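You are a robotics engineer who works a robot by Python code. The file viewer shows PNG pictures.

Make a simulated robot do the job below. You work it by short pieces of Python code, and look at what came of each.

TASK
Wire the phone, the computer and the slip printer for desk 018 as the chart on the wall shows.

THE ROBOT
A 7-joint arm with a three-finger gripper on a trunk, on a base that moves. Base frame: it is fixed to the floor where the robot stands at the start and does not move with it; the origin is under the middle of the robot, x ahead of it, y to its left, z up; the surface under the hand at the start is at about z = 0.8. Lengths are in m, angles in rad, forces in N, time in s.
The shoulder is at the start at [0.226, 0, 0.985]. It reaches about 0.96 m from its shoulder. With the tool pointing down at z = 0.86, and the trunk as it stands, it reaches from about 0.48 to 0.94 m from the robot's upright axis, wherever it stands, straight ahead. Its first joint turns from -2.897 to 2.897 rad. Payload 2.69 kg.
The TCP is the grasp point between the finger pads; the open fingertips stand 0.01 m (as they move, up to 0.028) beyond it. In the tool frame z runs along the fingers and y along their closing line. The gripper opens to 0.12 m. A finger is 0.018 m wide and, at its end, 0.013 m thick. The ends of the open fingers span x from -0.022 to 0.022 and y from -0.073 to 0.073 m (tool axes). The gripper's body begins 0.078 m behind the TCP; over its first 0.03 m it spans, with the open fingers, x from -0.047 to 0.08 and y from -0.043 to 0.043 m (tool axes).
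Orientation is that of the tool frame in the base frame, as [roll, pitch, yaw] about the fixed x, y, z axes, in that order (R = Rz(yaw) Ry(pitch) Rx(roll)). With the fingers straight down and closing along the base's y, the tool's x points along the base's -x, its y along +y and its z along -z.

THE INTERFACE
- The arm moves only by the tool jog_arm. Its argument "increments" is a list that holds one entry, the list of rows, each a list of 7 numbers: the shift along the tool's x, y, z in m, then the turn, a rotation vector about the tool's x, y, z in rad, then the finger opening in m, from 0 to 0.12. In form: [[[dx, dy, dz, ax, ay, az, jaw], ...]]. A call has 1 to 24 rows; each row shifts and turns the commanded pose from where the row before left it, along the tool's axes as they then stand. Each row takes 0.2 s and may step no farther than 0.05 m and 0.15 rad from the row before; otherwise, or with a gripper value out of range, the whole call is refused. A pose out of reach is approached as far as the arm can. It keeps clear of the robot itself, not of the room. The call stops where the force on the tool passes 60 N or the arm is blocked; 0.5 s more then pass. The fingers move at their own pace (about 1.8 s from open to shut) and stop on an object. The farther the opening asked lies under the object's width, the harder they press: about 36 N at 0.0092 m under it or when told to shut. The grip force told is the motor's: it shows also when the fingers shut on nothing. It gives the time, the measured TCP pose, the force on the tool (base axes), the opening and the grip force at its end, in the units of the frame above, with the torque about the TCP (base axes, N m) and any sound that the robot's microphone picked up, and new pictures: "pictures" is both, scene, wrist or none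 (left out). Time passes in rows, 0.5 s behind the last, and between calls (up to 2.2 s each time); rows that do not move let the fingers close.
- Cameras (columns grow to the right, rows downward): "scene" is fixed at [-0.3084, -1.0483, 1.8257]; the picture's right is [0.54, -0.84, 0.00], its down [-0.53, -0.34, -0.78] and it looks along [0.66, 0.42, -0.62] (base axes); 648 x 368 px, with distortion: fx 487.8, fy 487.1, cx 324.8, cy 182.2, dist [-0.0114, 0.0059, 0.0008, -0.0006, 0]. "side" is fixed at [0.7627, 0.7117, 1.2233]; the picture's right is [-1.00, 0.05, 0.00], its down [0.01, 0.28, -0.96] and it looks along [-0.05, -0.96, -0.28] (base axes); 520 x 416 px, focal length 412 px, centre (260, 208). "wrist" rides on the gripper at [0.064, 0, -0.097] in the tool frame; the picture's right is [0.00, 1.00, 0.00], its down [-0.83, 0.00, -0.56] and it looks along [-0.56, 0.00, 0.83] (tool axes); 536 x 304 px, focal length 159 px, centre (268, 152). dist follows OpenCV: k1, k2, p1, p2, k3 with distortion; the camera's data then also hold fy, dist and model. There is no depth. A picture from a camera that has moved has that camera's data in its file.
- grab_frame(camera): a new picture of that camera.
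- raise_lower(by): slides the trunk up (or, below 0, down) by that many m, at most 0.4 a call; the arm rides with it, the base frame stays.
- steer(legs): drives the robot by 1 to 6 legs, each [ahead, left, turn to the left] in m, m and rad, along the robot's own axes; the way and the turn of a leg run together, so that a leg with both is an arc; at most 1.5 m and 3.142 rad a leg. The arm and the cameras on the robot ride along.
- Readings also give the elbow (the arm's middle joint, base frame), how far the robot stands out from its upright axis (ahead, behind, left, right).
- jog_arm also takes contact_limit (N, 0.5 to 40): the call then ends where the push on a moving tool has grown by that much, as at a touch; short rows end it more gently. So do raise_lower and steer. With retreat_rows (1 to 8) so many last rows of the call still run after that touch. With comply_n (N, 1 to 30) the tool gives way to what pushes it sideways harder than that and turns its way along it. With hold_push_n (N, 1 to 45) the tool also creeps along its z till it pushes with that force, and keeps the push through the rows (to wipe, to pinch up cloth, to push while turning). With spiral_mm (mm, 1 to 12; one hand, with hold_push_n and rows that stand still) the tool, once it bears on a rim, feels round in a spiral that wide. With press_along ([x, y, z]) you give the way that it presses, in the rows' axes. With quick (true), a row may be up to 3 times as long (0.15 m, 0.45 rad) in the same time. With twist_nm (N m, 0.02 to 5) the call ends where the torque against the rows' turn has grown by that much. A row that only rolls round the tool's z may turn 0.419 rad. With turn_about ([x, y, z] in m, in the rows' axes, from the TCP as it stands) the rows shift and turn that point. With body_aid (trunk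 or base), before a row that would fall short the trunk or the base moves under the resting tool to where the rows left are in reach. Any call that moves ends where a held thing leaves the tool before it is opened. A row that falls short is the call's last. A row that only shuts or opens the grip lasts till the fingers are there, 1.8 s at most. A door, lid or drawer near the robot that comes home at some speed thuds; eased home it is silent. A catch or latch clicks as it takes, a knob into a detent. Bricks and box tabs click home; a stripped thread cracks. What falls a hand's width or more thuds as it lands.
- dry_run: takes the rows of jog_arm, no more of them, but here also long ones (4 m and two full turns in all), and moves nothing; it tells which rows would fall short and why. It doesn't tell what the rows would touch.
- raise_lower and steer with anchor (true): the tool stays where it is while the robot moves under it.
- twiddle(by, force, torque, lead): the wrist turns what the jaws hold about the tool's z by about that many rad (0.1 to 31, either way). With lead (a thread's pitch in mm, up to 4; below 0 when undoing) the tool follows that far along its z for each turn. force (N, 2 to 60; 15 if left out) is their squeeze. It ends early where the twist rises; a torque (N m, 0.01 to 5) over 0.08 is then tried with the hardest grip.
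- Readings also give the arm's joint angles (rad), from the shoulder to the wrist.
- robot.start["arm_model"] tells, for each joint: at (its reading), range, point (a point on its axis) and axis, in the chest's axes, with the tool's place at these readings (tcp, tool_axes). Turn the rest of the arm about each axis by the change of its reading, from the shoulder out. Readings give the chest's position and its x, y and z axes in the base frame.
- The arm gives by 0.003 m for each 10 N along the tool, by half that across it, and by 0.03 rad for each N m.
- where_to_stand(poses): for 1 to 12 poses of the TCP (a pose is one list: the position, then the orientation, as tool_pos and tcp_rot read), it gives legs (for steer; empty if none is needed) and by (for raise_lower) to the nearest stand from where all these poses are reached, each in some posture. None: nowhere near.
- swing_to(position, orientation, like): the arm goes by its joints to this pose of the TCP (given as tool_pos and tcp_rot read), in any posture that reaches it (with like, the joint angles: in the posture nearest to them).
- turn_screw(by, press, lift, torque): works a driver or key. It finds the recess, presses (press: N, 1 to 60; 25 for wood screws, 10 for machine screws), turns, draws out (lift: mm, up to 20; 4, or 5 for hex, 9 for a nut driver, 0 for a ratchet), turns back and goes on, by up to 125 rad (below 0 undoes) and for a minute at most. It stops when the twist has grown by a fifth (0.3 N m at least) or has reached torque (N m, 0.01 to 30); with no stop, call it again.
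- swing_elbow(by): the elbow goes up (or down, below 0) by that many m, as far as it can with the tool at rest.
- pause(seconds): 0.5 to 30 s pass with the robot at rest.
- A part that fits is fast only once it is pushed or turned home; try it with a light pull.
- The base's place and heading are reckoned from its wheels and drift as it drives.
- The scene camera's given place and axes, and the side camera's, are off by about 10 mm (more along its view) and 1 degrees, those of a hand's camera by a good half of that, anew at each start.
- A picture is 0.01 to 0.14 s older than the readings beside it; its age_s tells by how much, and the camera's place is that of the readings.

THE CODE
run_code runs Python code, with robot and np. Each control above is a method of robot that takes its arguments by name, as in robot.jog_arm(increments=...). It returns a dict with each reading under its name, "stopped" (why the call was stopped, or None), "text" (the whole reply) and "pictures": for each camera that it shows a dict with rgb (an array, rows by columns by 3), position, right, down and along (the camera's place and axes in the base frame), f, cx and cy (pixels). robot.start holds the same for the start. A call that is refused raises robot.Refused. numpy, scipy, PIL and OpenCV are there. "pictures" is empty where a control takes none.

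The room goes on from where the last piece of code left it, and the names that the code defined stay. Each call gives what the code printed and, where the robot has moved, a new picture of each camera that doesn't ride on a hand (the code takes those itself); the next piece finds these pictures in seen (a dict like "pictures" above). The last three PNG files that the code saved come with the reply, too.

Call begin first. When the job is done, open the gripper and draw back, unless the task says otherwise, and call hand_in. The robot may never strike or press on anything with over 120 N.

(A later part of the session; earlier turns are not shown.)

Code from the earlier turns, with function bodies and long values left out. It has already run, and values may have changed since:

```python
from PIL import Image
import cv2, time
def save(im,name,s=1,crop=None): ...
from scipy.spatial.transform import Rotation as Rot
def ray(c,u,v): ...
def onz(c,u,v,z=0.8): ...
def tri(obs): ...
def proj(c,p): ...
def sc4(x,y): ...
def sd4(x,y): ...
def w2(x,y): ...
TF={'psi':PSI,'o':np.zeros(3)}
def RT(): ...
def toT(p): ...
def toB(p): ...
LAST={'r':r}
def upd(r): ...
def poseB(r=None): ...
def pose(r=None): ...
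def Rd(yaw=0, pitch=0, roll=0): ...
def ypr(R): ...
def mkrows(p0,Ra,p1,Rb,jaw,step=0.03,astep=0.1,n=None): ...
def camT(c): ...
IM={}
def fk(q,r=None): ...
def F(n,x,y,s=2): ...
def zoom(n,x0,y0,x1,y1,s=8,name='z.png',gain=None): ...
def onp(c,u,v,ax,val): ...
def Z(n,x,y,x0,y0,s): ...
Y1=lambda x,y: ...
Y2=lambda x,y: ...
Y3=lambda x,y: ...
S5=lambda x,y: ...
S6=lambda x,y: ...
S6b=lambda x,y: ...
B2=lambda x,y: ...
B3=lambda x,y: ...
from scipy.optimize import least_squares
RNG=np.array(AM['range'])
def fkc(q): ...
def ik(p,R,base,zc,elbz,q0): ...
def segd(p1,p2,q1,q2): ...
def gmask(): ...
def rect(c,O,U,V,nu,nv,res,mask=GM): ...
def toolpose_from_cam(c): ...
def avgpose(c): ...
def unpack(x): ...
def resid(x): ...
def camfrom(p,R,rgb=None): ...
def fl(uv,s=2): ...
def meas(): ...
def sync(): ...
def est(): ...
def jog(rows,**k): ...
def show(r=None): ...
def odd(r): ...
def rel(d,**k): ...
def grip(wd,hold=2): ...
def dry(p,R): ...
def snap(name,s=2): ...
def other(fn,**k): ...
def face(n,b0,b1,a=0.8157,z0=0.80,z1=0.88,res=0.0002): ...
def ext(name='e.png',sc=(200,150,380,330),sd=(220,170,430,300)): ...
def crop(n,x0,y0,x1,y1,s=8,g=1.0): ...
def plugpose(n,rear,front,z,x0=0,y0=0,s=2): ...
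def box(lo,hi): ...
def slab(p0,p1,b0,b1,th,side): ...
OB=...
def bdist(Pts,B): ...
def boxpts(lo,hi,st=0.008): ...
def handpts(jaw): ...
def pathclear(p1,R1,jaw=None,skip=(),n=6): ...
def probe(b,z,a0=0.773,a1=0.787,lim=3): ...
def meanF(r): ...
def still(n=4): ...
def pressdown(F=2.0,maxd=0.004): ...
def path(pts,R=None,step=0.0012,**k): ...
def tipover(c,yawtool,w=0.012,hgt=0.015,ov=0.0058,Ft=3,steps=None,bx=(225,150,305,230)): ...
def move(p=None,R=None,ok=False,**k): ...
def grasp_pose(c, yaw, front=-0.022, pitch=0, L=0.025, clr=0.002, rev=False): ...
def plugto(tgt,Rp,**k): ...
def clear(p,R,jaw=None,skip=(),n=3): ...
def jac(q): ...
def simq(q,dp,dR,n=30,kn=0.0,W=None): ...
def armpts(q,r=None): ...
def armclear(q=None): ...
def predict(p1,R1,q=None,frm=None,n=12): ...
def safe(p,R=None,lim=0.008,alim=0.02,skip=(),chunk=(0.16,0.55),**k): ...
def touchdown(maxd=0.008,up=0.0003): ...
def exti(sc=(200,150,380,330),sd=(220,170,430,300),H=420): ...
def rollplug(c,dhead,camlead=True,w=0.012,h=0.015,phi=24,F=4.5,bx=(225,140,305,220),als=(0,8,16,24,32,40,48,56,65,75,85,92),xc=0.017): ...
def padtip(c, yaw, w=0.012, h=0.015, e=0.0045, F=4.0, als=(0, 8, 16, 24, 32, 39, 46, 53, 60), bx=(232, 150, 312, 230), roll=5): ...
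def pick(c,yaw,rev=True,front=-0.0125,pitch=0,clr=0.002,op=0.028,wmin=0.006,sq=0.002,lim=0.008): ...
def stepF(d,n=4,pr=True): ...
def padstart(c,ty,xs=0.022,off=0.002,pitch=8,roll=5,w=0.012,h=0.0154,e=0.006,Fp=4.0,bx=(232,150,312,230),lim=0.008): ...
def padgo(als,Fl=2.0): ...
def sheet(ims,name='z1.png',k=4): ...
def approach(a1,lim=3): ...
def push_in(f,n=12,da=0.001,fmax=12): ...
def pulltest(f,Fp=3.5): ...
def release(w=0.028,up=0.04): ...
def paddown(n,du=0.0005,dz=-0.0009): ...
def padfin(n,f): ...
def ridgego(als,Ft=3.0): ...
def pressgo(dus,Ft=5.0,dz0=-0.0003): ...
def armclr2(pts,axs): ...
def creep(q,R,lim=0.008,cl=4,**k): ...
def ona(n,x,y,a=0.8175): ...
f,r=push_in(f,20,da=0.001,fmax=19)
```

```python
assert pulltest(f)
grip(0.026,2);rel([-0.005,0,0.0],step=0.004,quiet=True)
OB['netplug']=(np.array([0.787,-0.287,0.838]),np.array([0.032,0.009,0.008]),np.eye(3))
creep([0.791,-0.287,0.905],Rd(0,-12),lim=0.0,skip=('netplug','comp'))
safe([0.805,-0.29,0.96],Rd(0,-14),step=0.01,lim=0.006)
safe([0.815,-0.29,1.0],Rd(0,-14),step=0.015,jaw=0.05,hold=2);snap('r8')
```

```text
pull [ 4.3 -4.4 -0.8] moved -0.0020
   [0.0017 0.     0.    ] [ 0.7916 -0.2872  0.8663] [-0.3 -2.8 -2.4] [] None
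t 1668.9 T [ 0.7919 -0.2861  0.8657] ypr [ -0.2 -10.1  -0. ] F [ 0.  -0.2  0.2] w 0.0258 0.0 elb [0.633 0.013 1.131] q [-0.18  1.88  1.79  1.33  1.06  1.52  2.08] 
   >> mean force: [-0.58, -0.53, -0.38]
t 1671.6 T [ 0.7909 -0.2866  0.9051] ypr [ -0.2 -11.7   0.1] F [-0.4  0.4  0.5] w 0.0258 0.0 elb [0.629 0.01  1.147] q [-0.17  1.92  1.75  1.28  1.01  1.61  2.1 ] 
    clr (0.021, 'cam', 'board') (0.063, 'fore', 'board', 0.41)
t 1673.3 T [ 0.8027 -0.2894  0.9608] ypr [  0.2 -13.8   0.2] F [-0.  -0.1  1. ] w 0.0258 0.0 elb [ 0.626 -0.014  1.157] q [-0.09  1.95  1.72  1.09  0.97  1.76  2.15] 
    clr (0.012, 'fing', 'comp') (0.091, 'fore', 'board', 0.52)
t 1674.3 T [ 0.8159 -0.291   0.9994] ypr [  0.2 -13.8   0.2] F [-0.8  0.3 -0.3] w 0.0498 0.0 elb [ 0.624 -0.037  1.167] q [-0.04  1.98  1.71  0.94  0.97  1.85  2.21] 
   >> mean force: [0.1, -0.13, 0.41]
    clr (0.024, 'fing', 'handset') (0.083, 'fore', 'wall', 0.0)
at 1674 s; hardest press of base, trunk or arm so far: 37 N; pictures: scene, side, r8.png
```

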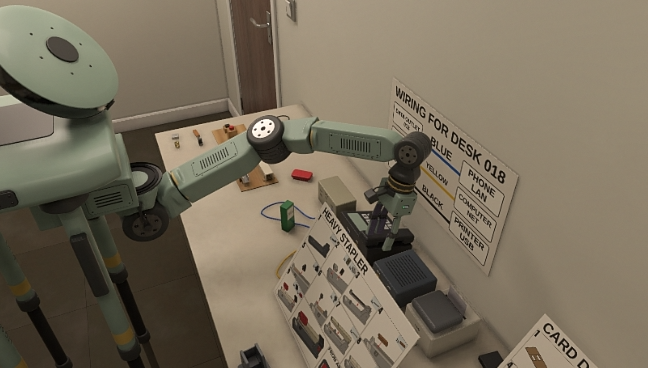

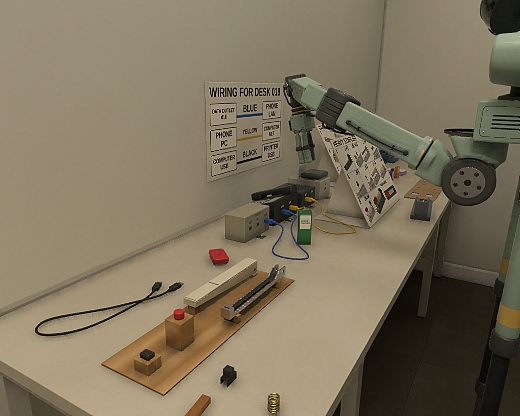

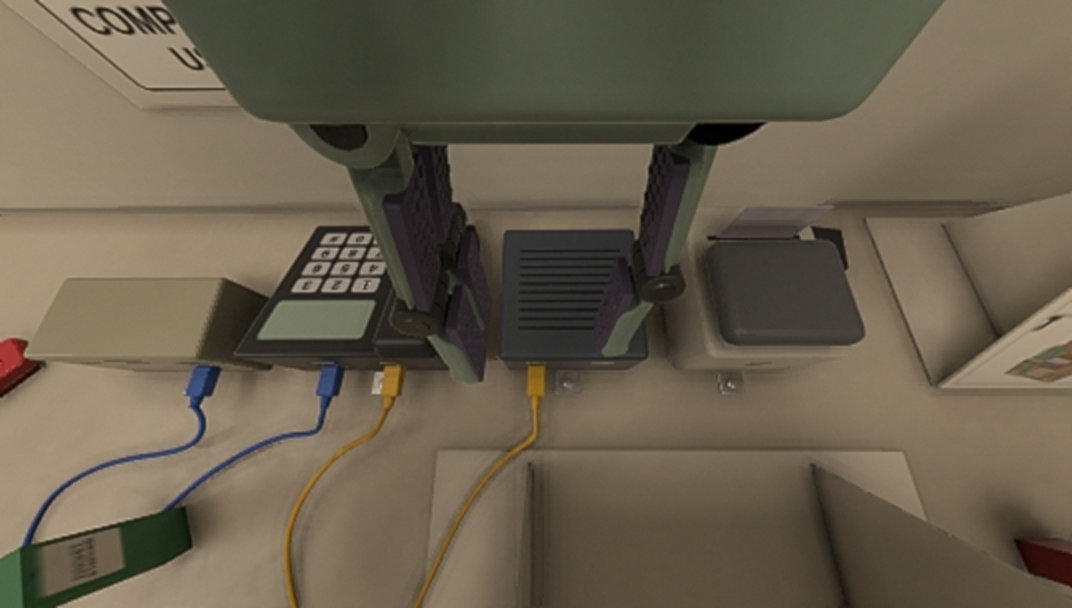

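```python
safe([0.80,-0.08,1.0],Rd(0,-10),step=0.02,quiet=True)
safe([0.68,-0.03,1.02],Rd(0,0),step=0.02,jaw=0.09,hold=2);snap('r9')
safe([0.72,0.25,1.03],Rd(30,5),step=0.02,hold=2);snap('s8')
```

```text
t 1679.6 T [ 0.6811 -0.0285  1.0188] ypr [-0.1  0.1  0. ] F [0.3 0.1 0.7] w 0.0901 0.0 elb [0.47  0.257 1.186] q [-1.07  1.97  1.19  1.99  1.05  1.73  2.12] 
   >> mean force: [-0.65, 0.34, -0.06]
    clr (0.072, 'fing', 'handset') (0.168, 'upper', 'table', 0.0)
t 1681.6 T [0.6999 0.1097 1.0261] ypr [15.   2.4  0.3] F [ 0.1 -0.2 -0.7] w 0.0901 0.0 elb [0.4   0.298 1.164] q [-1.31  1.92  1.19  1.88  1.15  1.78  2.22] 
   >> mean force: [-0.08, 0.42, -0.23]
t 1683.7 T [0.7175 0.2509 1.0296] ypr [30.   4.8 -0.2] F [ 0.8 -0.3 -0.1] w 0.0901 0.1 elb [0.365 0.313 1.151] q [-1.43  1.89  1.24  1.65  1.28  1.8   2.33] 
   >> mean force: [0.41, 0.2, -0.2]
    clr (0.094, 'fing', 'green') (0.167, 'upper', 'table', 0.0)
at 1684 s; hardest press of base, trunk or arm so far: 37 N; pictures: scene, side, r9.png, s8.png
```

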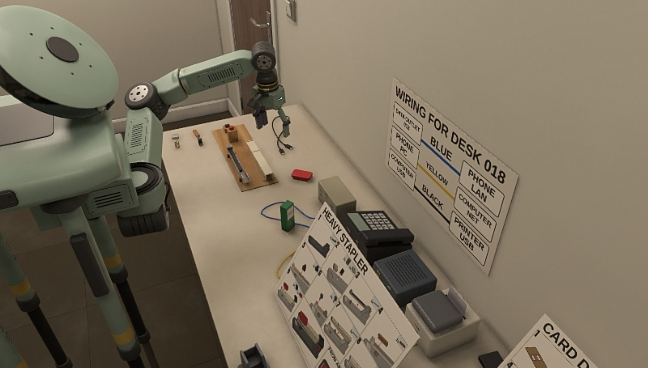

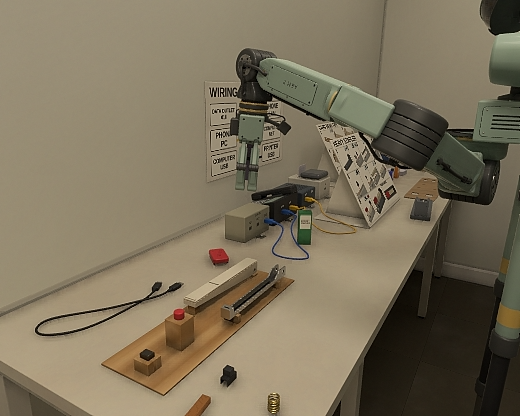

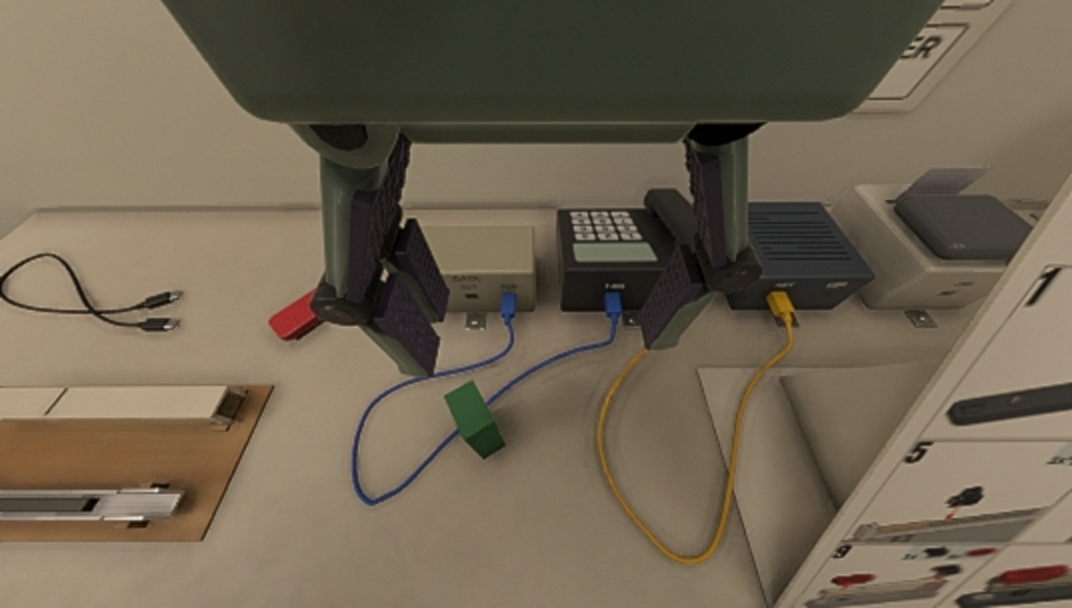

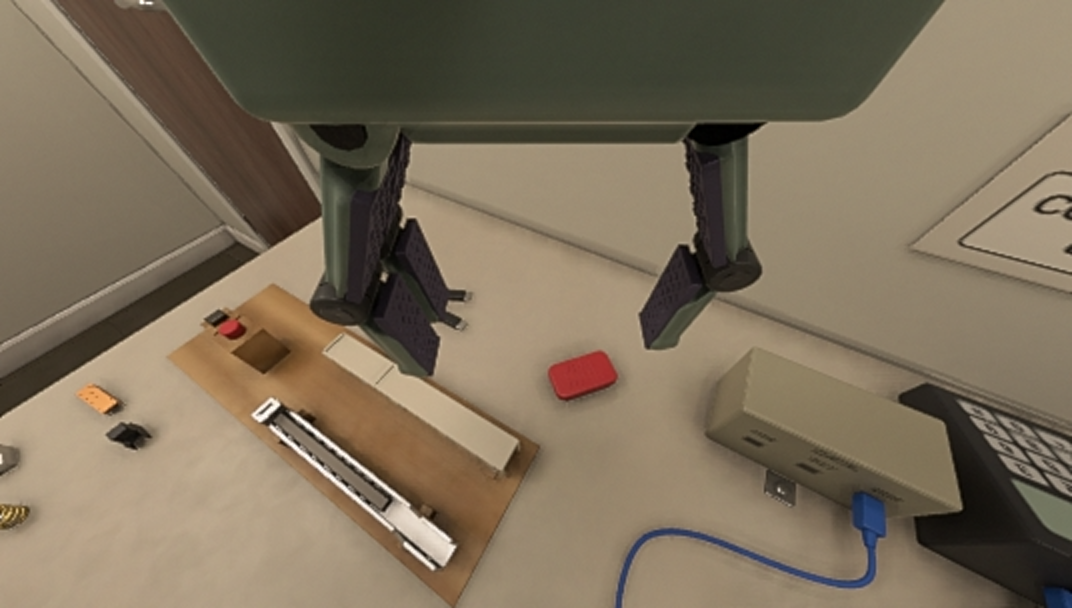

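```python
print(onz(*F('r9',160,299),0.805),onz(*F('r9',155,324),0.805),onz(*F('r9',20,268),0.802),onz(*F('r9',688,562),0.803))
dry([0.815,0.41,0.90],Rd(85,0))
```

```text
[0.8302 0.4437 0.805 ] [0.7945 0.4257 0.805 ] [0.8822 0.6729 0.802 ] [ 0.5801 -0.1469  0.803 ]
every row is in reach
at 1684 s; hardest press of base, trunk or arm so far: 37 N; pictures: scene, side
```

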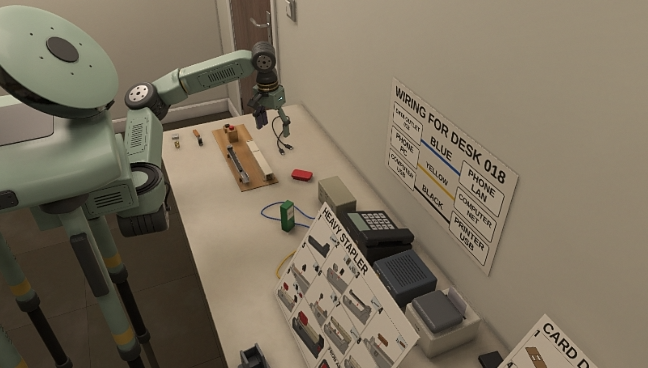

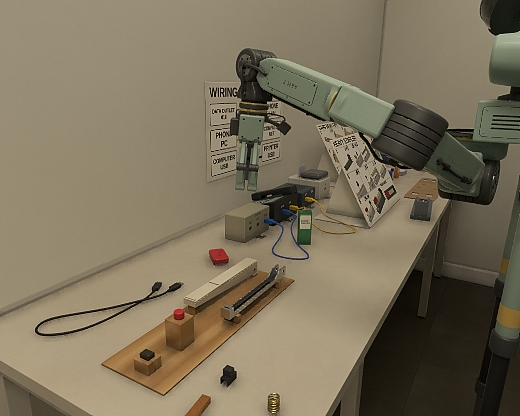

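```python
safe([0.72,0.13,1.03],Rd(40,0),step=0.02,jaw=0.06,quiet=True)
r=other(robot.steer,legs=[[0,0.30,0]]);print(toT(np.r_[r['robot x, y, heading'][:2],0]),r['robot x, y, heading'])
safe([0.79,0.42,0.98],Rd(90,0),step=0.02,quiet=True)
safe([0.812,0.445,0.875],Rd(90,0),step=0.02,jaw=0.09,hold=3);snap('s9')
```

```text
t 1688.4 T [0.7134 0.4304 1.0281] ypr [40.2 -0.1 -0. ] F [-0.1 -0.2 -0.7] w 0.0601 0.1 elb [0.402 0.59  1.174] q [-1.28  1.96  1.26  1.76  1.12  1.78  1.88] 
[0.0561 0.279  0.    ] [0.2024, 0.2, -0.575]
t 1693.1 T [0.8111 0.4447 0.8748] ypr [89.8 -0.1  0.1] F [-0.6 -0.3 -0.6] w 0.0903 0.1 elb [0.474 0.579 1.113] q [-1.07  1.81  1.61  1.57  1.33  1.54  1.11] 
   >> mean force: [-0.12, -0.1, -0.09]
    clr (0.015, 'fing', 'jig') (0.144, 'fore', 'wall', 0.0)
at 1693 s; hardest press of base, trunk or arm so far: 37 N; pictures: scene, side, s9.png
```

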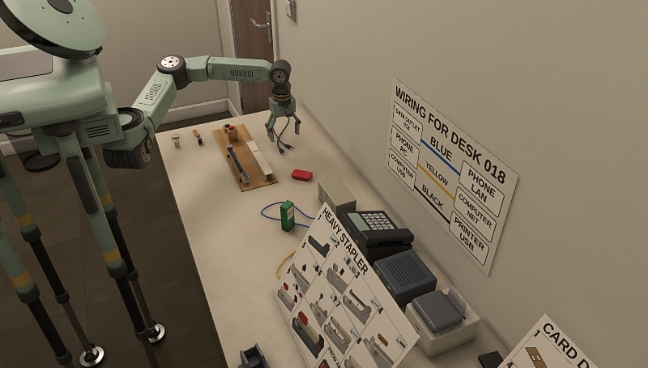

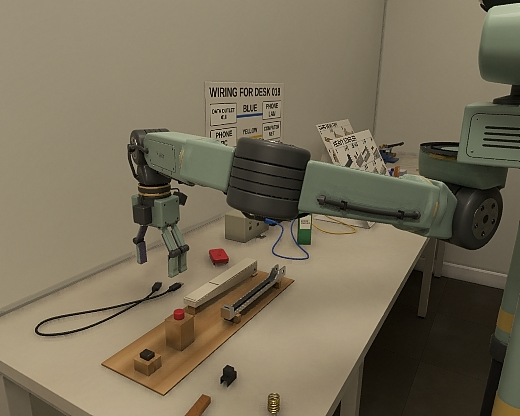

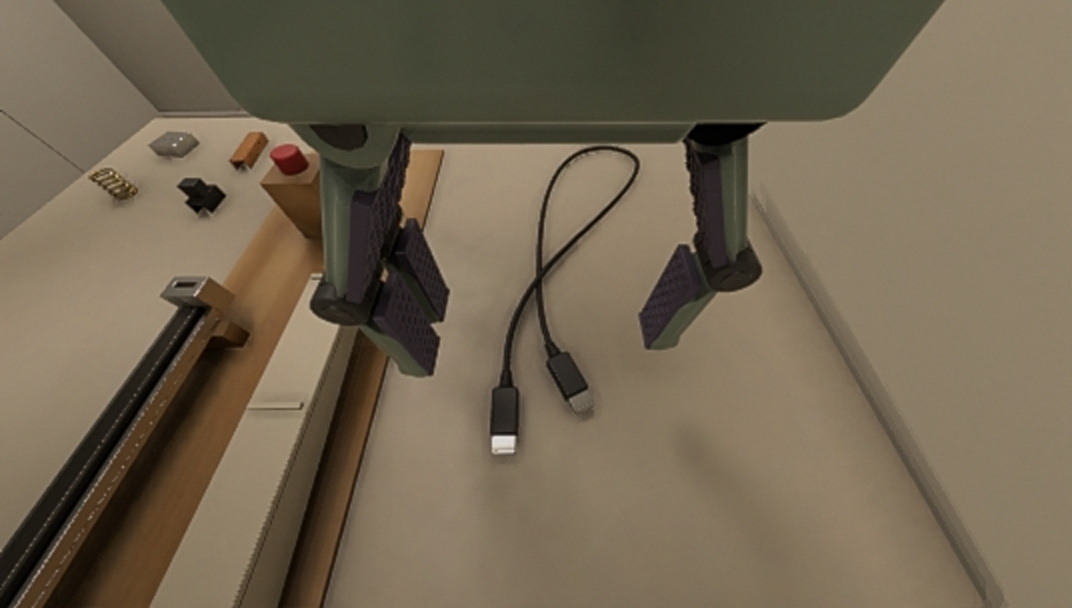

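```python
Image.fromarray(crop('s9',235,160,310,235,13,1.7)).save('z1.png')
Image.fromarray(crop('s9',250,115,300,165,14,2.2)).save('z2.png')
print(LAST['r']['text'].split('joints allow')[1][:60])
```

```text
a turn about the tool's z of: [1.92, -4.189]
trunk travel l
at 1693 s; hardest press of base, trunk or arm so far: 37 N; pictures: z1.png, z2.png
```

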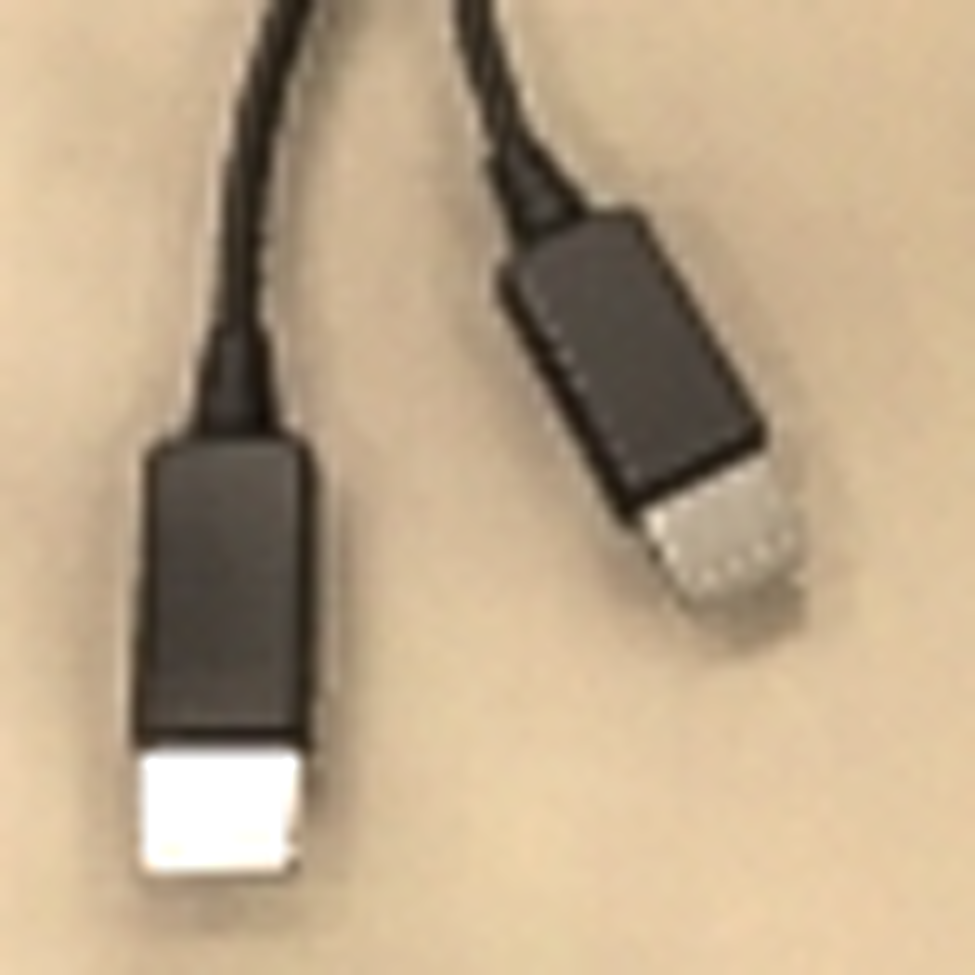

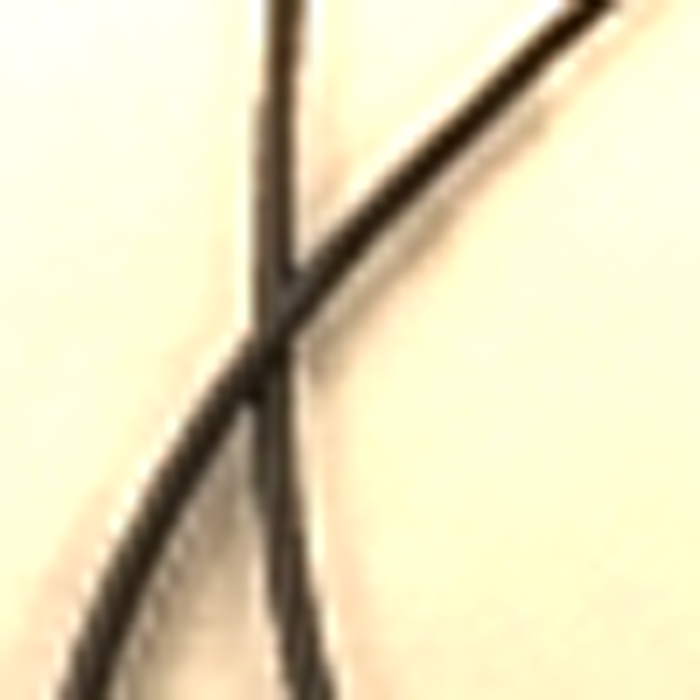

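```python
print(OB['wedge'])
w=OB.pop('wedge')
OB['wedgeL']=(np.array([w[0][0],-0.281,w[0][2]]),np.array([w[1][0],0.004,w[1][2]]),w[2])
OB['wedgeR']=(np.array([w[0][0],-0.537,w[0][2]]),np.array([w[1][0],0.004,w[1][2]]),w[2])
def ik2(p,R,base,zc,q2,q0):
    C=Rot.from_euler('z',base[2]).as_matrix();cp=np.r_[base[0],base[1],zc]+C@np.array([0.127,0,0])
    def res(q):
        t,Rt,pts,_=fkc(q)
        return np.r_[(cp+C@t-p)*10,Rot.from_matrix((C@Rt).T@R).as_rotvec()*3,(q[1]-q2)*0.1]
    s=least_squares(res,np.clip(q0,RNG[:,0]+.03,RNG[:,1]-.03),bounds=(RNG[:,0]+.02,RNG[:,1]-.02))
    t,Rt,pts,axs=fkc(s.x)
    return s.x,np.linalg.norm(s.fun[:6]),[cp+C@x for x in pts],[C@x for x in axs]
for bb in (-0.343,-0.477):
  for base in ((0.06,-0.05,0),(0.11,-0.05,0),(0.11,-0.15,0),(0.11,-0.25,0),(0.15,-0.1,0),(0.15,-0.18,0),(0.11,-0.2,0.3),(0.11,-0.05,-0.3)):
    s=''
    for pit in (-5,-10,-14):
        q,e,pts,axs=ik2(np.array([0.78,bb,0.864]),Rd(0,pit),base,1.03,1.88,np.array([-0.2,1.88,1.8,1.4,1.0,1.5,2.05]))
        s+=' | %.3f z%.2f %s'%(e,pts[3][2],armclr2(pts,axs))
    print(bb,base,s)
```

```text
(array([ 0.6964, -0.409 ,  0.9062]), array([0.1104, 0.131 , 0.01  ]), array([[-0.2807,  0.    , -0.9598],
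       [ 0.    ,  1.    ,  0.    ],
       [ 0.9598,  0.    , -0.2807]]))
-0.343 (0.06, -0.05, 0)  | 0.000 z1.13 (0.02, 'fore', 'board', 0.48) | 0.000 z1.13 (0.024, 'fore', 'board', 0.52) | 0.000 z1.13 (0.025, 'fore', 'board', 0.52)
-0.343 (0.11, -0.05, 0)  | 0.000 z1.14 (0.035, 'fore', 'board', 0.45) | 0.000 z1.13 (0.041, 'fore', 'board', 0.48) | 0.000 z1.13 (0.045, 'fore', 'board', 0.52)
-0.343 (0.11, -0.15, 0)  | 0.000 z1.14 (0.027, 'fore', 'board', 0.45) | 0.000 z1.14 (0.033, 'fore', 'board', 0.48) | 0.000 z1.14 (0.036, 'fore', 'board', 0.52)
-0.343 (0.11, -0.25, 0)  | 0.000 z1.14 (0.016, 'fore', 'board', 0.48) | 0.000 z1.14 (0.02, 'fore', 'board', 0.52) | 0.000 z1.14 (0.022, 'fore', 'board', 0.59)
-0.343 (0.15, -0.1, 0)  | 0.000 z1.14 (0.044, 'fore', 'board', 0.45) | 0.000 z1.14 (0.052, 'fore', 'board', 0.48) | 0.000 z1.14 (0.057, 'fore', 'board', 0.48)
-0.343 (0.15, -0.18, 0)  | 0.000 z1.14 (0.034, 'fore', 'board', 0.45) | 0.000 z1.14 (0.041, 'fore', 'board', 0.48) | 0.000 z1.14 (0.046, 'fore', 'board', 0.52)
-0.343 (0.11, -0.2, 0.3)  | 0.000 z1.14 (0.027, 'fore', 'board', 0.45) | 0.000 z1.14 (0.031, 'fore', 'board', 0.48) | 0.000 z1.13 (0.035, 'fore', 'board', 0.52)
-0.343 (0.11, -0.05, -0.3)  | 0.000 z1.14 (0.028, 'fore', 'board', 0.45) | 0.000 z1.14 (0.033, 'fore', 'board', 0.48) | 0.000 z1.13 (0.036, 'fore', 'board', 0.52)
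-0.477 (0.06, -0.05, 0)  | 0.000 z1.13 (0.01, 'fore', 'board', 0.66) | 0.000 z1.12 (0.008, 'fore', 'board', 0.66) | 0.000 z1.12 (0.007, 'fore', 'board', 0.66)
-0.477 (0.11, -0.05, 0)  | 0.000 z1.13 (0.015, 'upper', 'board', 1.0) | 0.000 z1.13 (0.009, 'upper', 'board', 1.0) | 0.000 z1.13 (0.004, 'upper', 'board', 1.0)
-0.477 (0.11, -0.15, 0)  | 0.000 z1.13 (0.016, 'upper', 'board', 1.0) | 0.000 z1.13 (0.011, 'upper', 'board', 1.0) | 0.000 z1.13 (0.006, 'upper', 'board', 1.0)
-0.477 (0.11, -0.25, 0)  | 0.000 z1.14 (0.018, 'fore', 'board', 0.69) | 0.000 z1.14 (0.014, 'upper', 'board', 1.0) | 0.000 z1.13 (0.009, 'upper', 'board', 1.0)
-0.477 (0.15, -0.1, 0)  | 0.000 z1.13 (0.02, 'upper', 'board', 0.93) | 0.000 z1.13 (0.015, 'upper', 'board', 0.93) | 0.000 z1.13 (0.011, 'upper', 'board', 0.93)
-0.477 (0.15, -0.18, 0)  | 0.000 z1.14 (0.016, 'upper', 'board', 0.9) | 0.000 z1.14 (0.012, 'upper', 'board', 0.9) | 0.000 z1.13 (0.008, 'upper', 'board', 0.9)
-0.477 (0.11, -0.2, 0.3)  | 0.000 z1.13 (0.016, 'upper', 'board', 1.0) | 0.000 z1.13 (0.011, 'upper', 'board', 1.0) | 0.000 z1.13 (0.006, 'upper', 'board', 1.0)
-0.477 (0.11, -0.05, -0.3)  | 0.000 z1.13 (0.016, 'upper', 'board', 1.0) | 0.000 z1.13 (0.011, 'upper', 'board', 1.0) | 0.000 z1.13 (0.006, 'upper', 'board', 1.0)
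at 1693 s; hardest press of base, trunk or arm so far: 37 N; pictures: none, as the robot has not moved
```

```python
import inspect
save(IM['s9']['rgb'][::-1,::-1],'s9.png',2)
Image.fromarray(crop('s9',235,160,305,225,13,1.7)).save('z1.png')
a=robot.grab_frame(camera='scene')['pictures']['scene']['rgb'];b=robot.grab_frame(camera='side')['pictures']['side']['rgb']
A=cv2.resize(a,None,fx=2,fy=2,interpolation=cv2.INTER_CUBIC);B=cv2.resize(b,(920,736),interpolation=cv2.INTER_CUBIC)
Image.fromarray(np.hstack([A,B])).save('e.png')
```

```text
at 1693 s; hardest press of base, trunk or arm so far: 37 N; pictures: s9.png, z1.png
```

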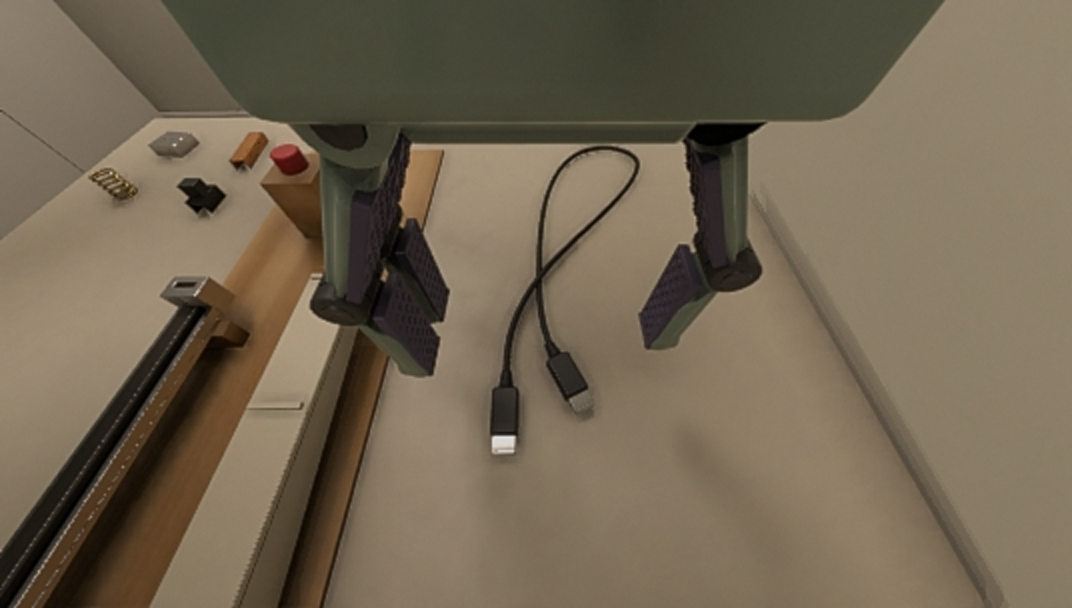

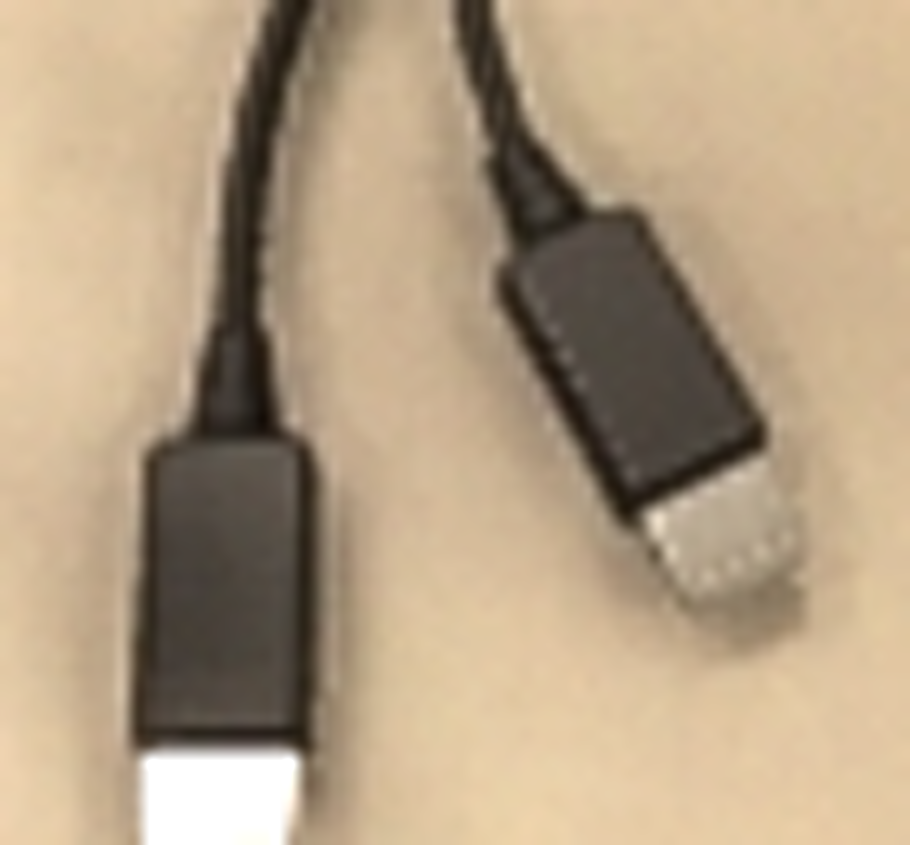

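```python
def prj(c,P):
    d=np.array(P)-c['position'];z=d@c['along']
    return c['cx']+c['f']*(d@c['right'])/z,c['cy']+c['f']*(d@c['down'])/z,z
for tgt in ([0.8195,-0.343,0.838],[0.821,-0.476,0.838]):
    L=[]
    for k,c in IM.items():
        try:
            u,v,z=prj(c,tgt)
            if z>0 and 10<u<526 and 10<v<294 and c['position'][0]<0.8: L.append((round(z,3),k,round(536-u),round(304-v),np.round(c['position'],3)))
        except Exception as e: pass
    for l in sorted(L,key=lambda x:x[0])[:14]: print(l)
    print()
```

```text
(np.float64(0.156), 'q7', 455, 141, array([ 0.724, -0.16 ,  0.963]))
(np.float64(0.159), 'v9', 451, 131, array([ 0.714, -0.164,  0.965]))
(np.float64(0.16), 'q6', 450, 135, array([ 0.716, -0.162,  0.964]))
(np.float64(0.162), 'n9', 502, 144, array([ 0.724, -0.105,  0.972]))
(np.float64(0.163), 'q5', 447, 135, array([ 0.713, -0.161,  0.966]))
(np.float64(0.165), 'r7', 324, 140, array([ 0.745, -0.287,  0.986]))
(np.float64(0.167), 'v7', 459, 138, array([ 0.712, -0.145,  0.97 ]))
(np.float64(0.167), 'n8', 495, 137, array([ 0.714, -0.106,  0.971]))
(np.float64(0.167), 'q4', 443, 130, array([ 0.706, -0.161,  0.966]))
(np.float64(0.167), 'r6', 323, 134, array([ 0.736, -0.288,  0.985]))
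(np.float64(0.168), 'r5', 323, 133, array([ 0.734, -0.286,  0.985]))
(np.float64(0.169), 's6', 496, 131, array([ 0.707, -0.103,  0.97 ]))
(np.float64(0.169), 'v8', 441, 139, array([ 0.713, -0.16 ,  0.973]))
(np.float64(0.169), 'n7', 491, 136, array([ 0.71 , -0.107,  0.971]))

(np.float64(0.164), 'r7', 453, 139, array([ 0.745, -0.287,  0.986]))
(np.float64(0.166), 'r6', 451, 133, array([ 0.736, -0.288,  0.985]))
(np.float64(0.168), 'r5', 449, 132, array([ 0.734, -0.286,  0.985]))
(np.float64(0.17), 'r4', 447, 126, array([ 0.727, -0.286,  0.985]))
(np.float64(0.171), 'r3', 450, 126, array([ 0.726, -0.282,  0.985]))
(np.float64(0.202), 'r2', 468, 122, array([ 0.736, -0.225,  1.028]))
(np.float64(0.239), 'p5', 505, 26, array([ 0.526, -0.124,  0.937]))
(np.float64(0.246), 'q8', 526, 143, array([ 0.67 , -0.078,  1.038]))
(np.float64(0.254), 'v3', 483, 63, array([ 0.59 , -0.113,  0.973]))
(np.float64(0.26), 't9', 513, 64, array([ 0.551, -0.079,  0.978]))
(np.float64(0.263), 'y1', 503, 34, array([ 0.51 , -0.09 ,  0.952]))
(np.float64(0.263), 'p6', 483, 47, array([ 0.525, -0.124,  0.965]))
(np.float64(0.264), 'o6', 457, 62, array([ 0.648, -0.099,  0.977]))
(np.float64(0.273), 'u', 447, 13, array([ 0.605, -0.062,  0.936]))
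at 1693 s; hardest press of base, trunk or arm so far: 37 N; pictures: none, as the robot has not moved
```

```python
def rect(c,a,b0,b1,z0,z1,ppm=8000,g=2.2):
    bs=np.arange(b0,b1,-1/ppm);zs=np.arange(z1,z0,-1/ppm);B,Zz=np.meshgrid(bs,zs)
    P=np.stack([np.full_like(B,a),B,Zz],-1)-c['position'];z=P@c['along']
    u=c['cx']+c['f']*(P@c['right'])/z;v=c['cy']+c['f']*(P@c['down'])/z
    im=cv2.remap(np.ascontiguousarray(c['rgb']),u.astype(np.float32)-0.5,v.astype(np.float32)-0.5,cv2.INTER_CUBIC)
    return np.clip(im*g,0,255).astype(np.uint8)
ims=[rect(IM[k],0.8195,-0.323,-0.363,0.823,0.853) for k in ['r3','r4','r5','r2','q4','v7','p5','v3']]
ims+=[rect(IM[k],0.821,-0.456,-0.496,0.823,0.853) for k in ['r3','r4','r5','r2','r6','r7','p5','v3']]
h=min(i.shape[0] for i in ims);w=min(i.shape[1] for i in ims)
sheet([i[:h,:w] for i in ims],'z1.png',4)
save(IM['r3']['rgb'][::-1,::-1],'z2.png',2)
```

```text
at 1693 s; hardest press of base, trunk or arm so far: 37 N; pictures: z1.png, z2.png
```

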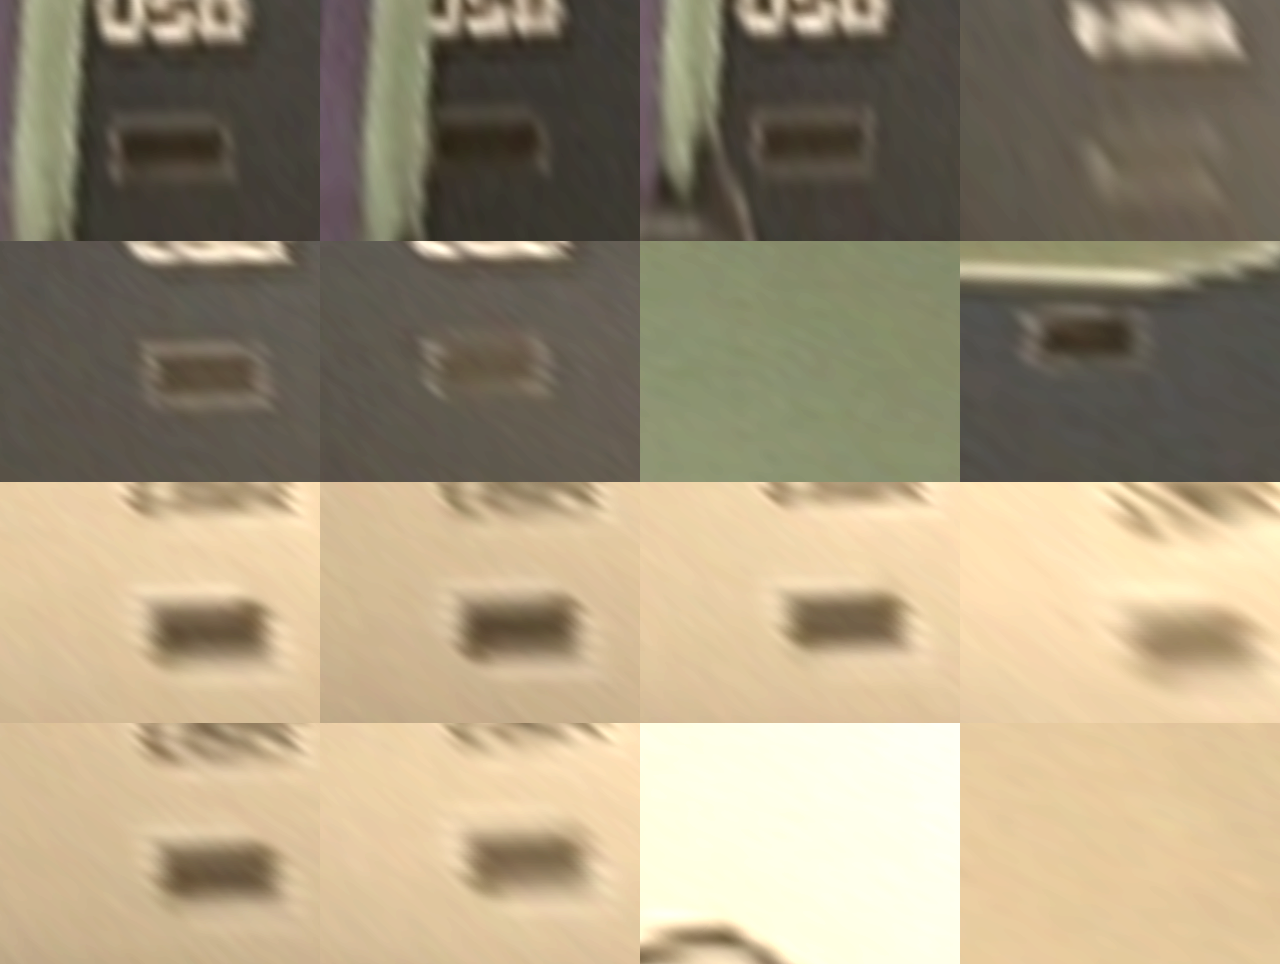

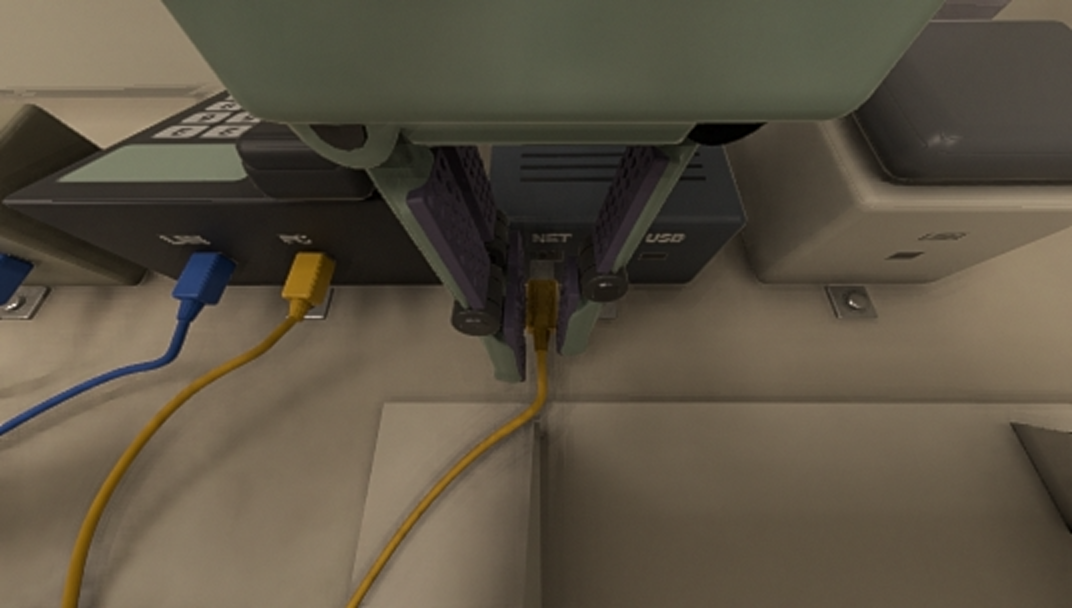

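```python
print(list(IM.keys()))
P=robot.start['pictures']
print(P.keys(), toT([0.7627,0.7117,1.2233]), TF)
save(P['scene']['rgb'],'z1.png',2);save(P['side']['rgb'],'z2.png',2);save(P['wrist']['rgb'][::-1,::-1],'z3.png',2)
```

```text
['s1', 's2', 's3', 's4', 's5', 's6', 's7', 'y1', 'y2', 'y3', 'b1', 'b2', 'b3', 'c0', 'c1', 'c2', 'c3', 'c4', 'c5', 'c6', 'c7', 't1', 't2', 't3', 't4', 't5', 't6', 't7', 't8', 't9', 'u0', 'u1', 'u2', 'u3', 'u4', 'u5', 'u6', 'u7', 'v0', 'v1', 'v2', 'v3', 'v4', 'v5', 'v6', 'v7', 'v8', 'v9', 'w1', 'w2', 'u8', 'u', 'd1', 'd2', 'd3', 'd4', 'd5', 'd6', 'd7', 'd8', 'd9', 'd10', 'g0', 'g1', 'k1', 'k2', 'k3', 'm0', 'm1', 'm2', 'm3', 'm4', 'm5', 'm6', 'm7', 'm8', 'm9', 'n0', 'n1', 'n2', 'n3', 'n4', 'n5', 'n6', 'n7', 'n8', 'n9', 'o0', 'o1', 'o2', 'o3', 'o4', 'o5', 'o6', 'o7', 'o8', 'o9', 'p0', 'p1', 'p2', 'p3', 'p4', 'p5', 'p6', 'p7', 'p8', 'p9', 'q0', 'q1', 'q2', 'q3', 'q4', 'q5', 'q6', 'q7', 'q8', 'q9', 'r0', 'r1', 'r2', 'r3', 'r4', 'r5', 'r6', 'r7', 'r8', 'r9', 's8', 's9']
dict_keys(['scene', 'wrist', 'side']) [0.2347 1.0164 1.2233] {'psi': -0.593, 'o': array([0., 0., 0.])}
at 1693 s; hardest press of base, trunk or arm so far: 37 N; pictures: z1.png, z2.png, z3.png
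```

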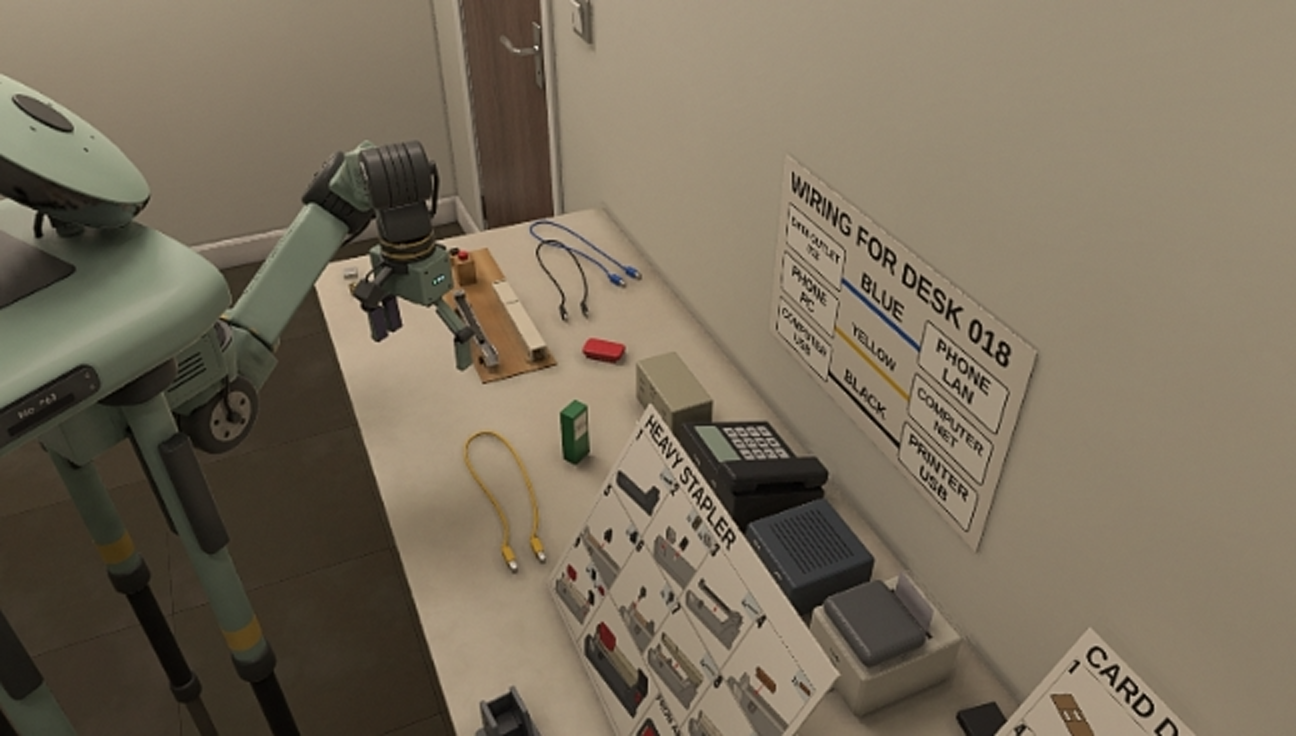

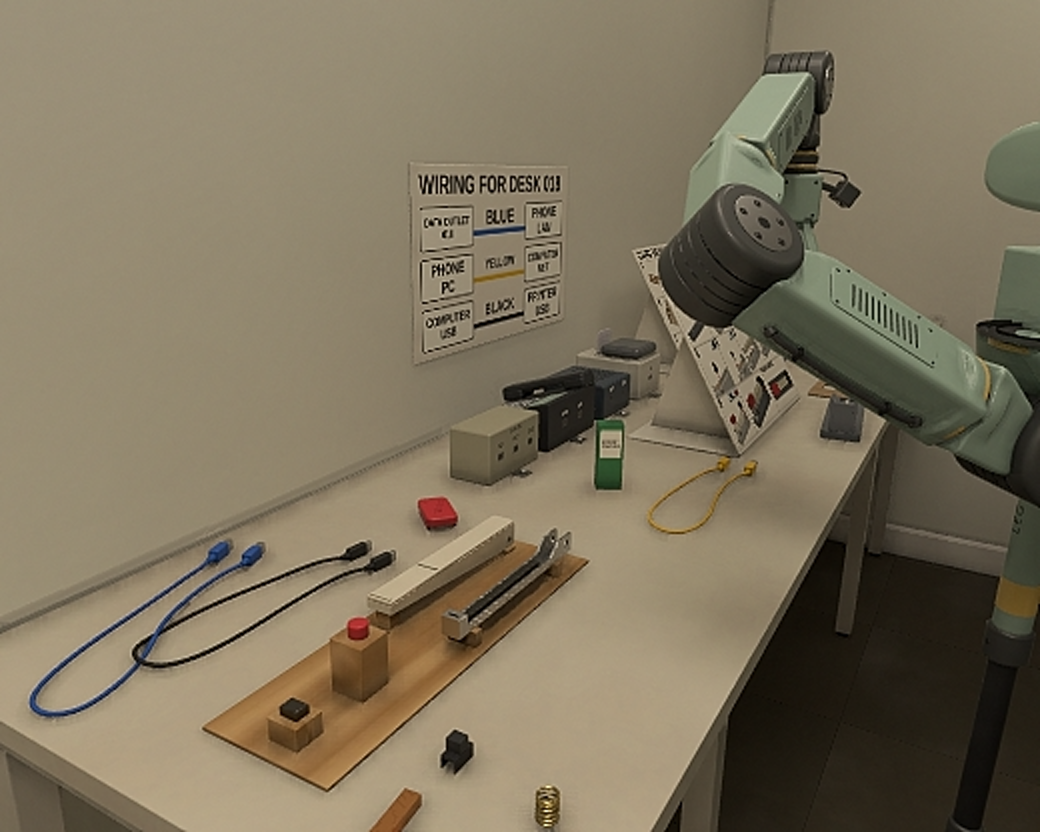

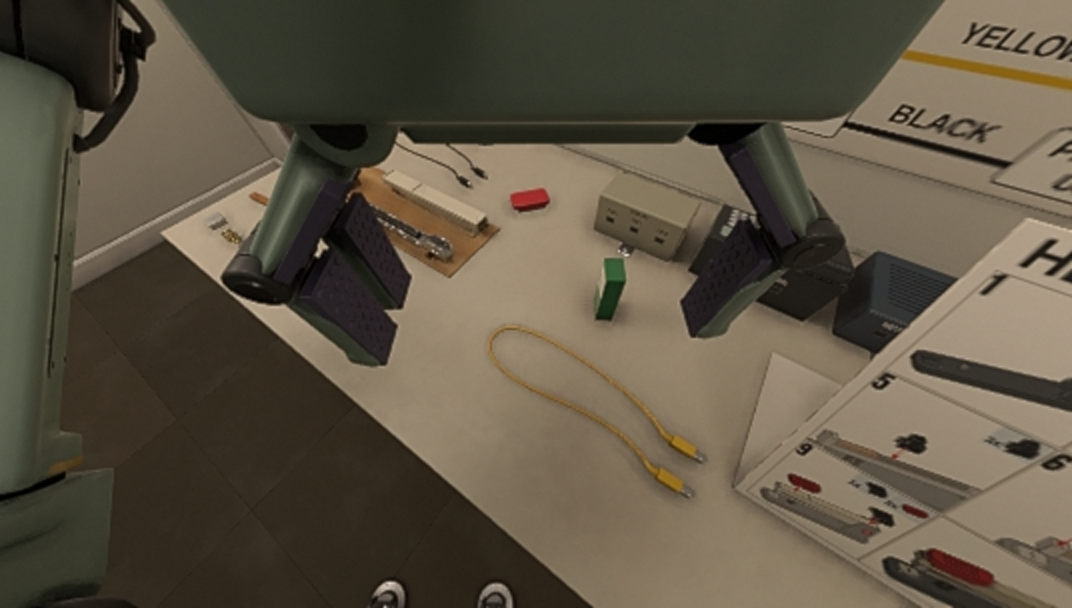

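```python
def top(c,a0,a1,b0,b1,z=0.807,ppm=3000,g=1.8):
    as_=np.arange(a1,a0,-1/ppm);bs=np.arange(b1,b0,-1/ppm);B,A=np.meshgrid(bs,as_)
    P=np.stack([A,B,np.full_like(B,z)],-1)-c['position'];zz=P@c['along']
    u=c['cx']+c['f']*(P@c['right'])/zz;v=c['cy']+c['f']*(P@c['down'])/zz
    im=cv2.remap(np.ascontiguousarray(c['rgb']),u.astype(np.float32)-0.5,v.astype(np.float32)-0.5,cv2.INTER_CUBIC)
    return np.clip(im*g,0,255).astype(np.uint8)
L=[]
for k,c in IM.items():
    u,v,z=prj(c,[0.81,0.39,0.807])
    d=np.linalg.norm(c['position']-[0.81,0.39,0.807])
    if z>0 and 10<u<526 and 10<v<240 and d<0.3: L.append((round(d,3),k,round(536-u),round(304-v),np.round(c['position'],3)))
L=sorted(L,key=lambda x:x[0])
for l in L: print(l)
ims=[]
for l in L[:9]:
    i=top(IM[l[1]],0.75,0.87,0.33,0.47).copy();cv2.putText(i,l[1],(5,25),0,0.8,(255,0,0),2);ims.append(i)
sheet(ims,'z1.png',3)
```

```text
(np.float64(0.141), 'b3', 262, 225, array([0.792, 0.325, 0.931]))
(np.float64(0.177), 's9', 269, 238, array([0.811, 0.375, 0.983]))
(np.float64(0.221), 'b2', 262, 153, array([0.765, 0.232, 0.954]))
at 1693 s; hardest press of base, trunk or arm so far: 37 N; pictures: z1.png
```

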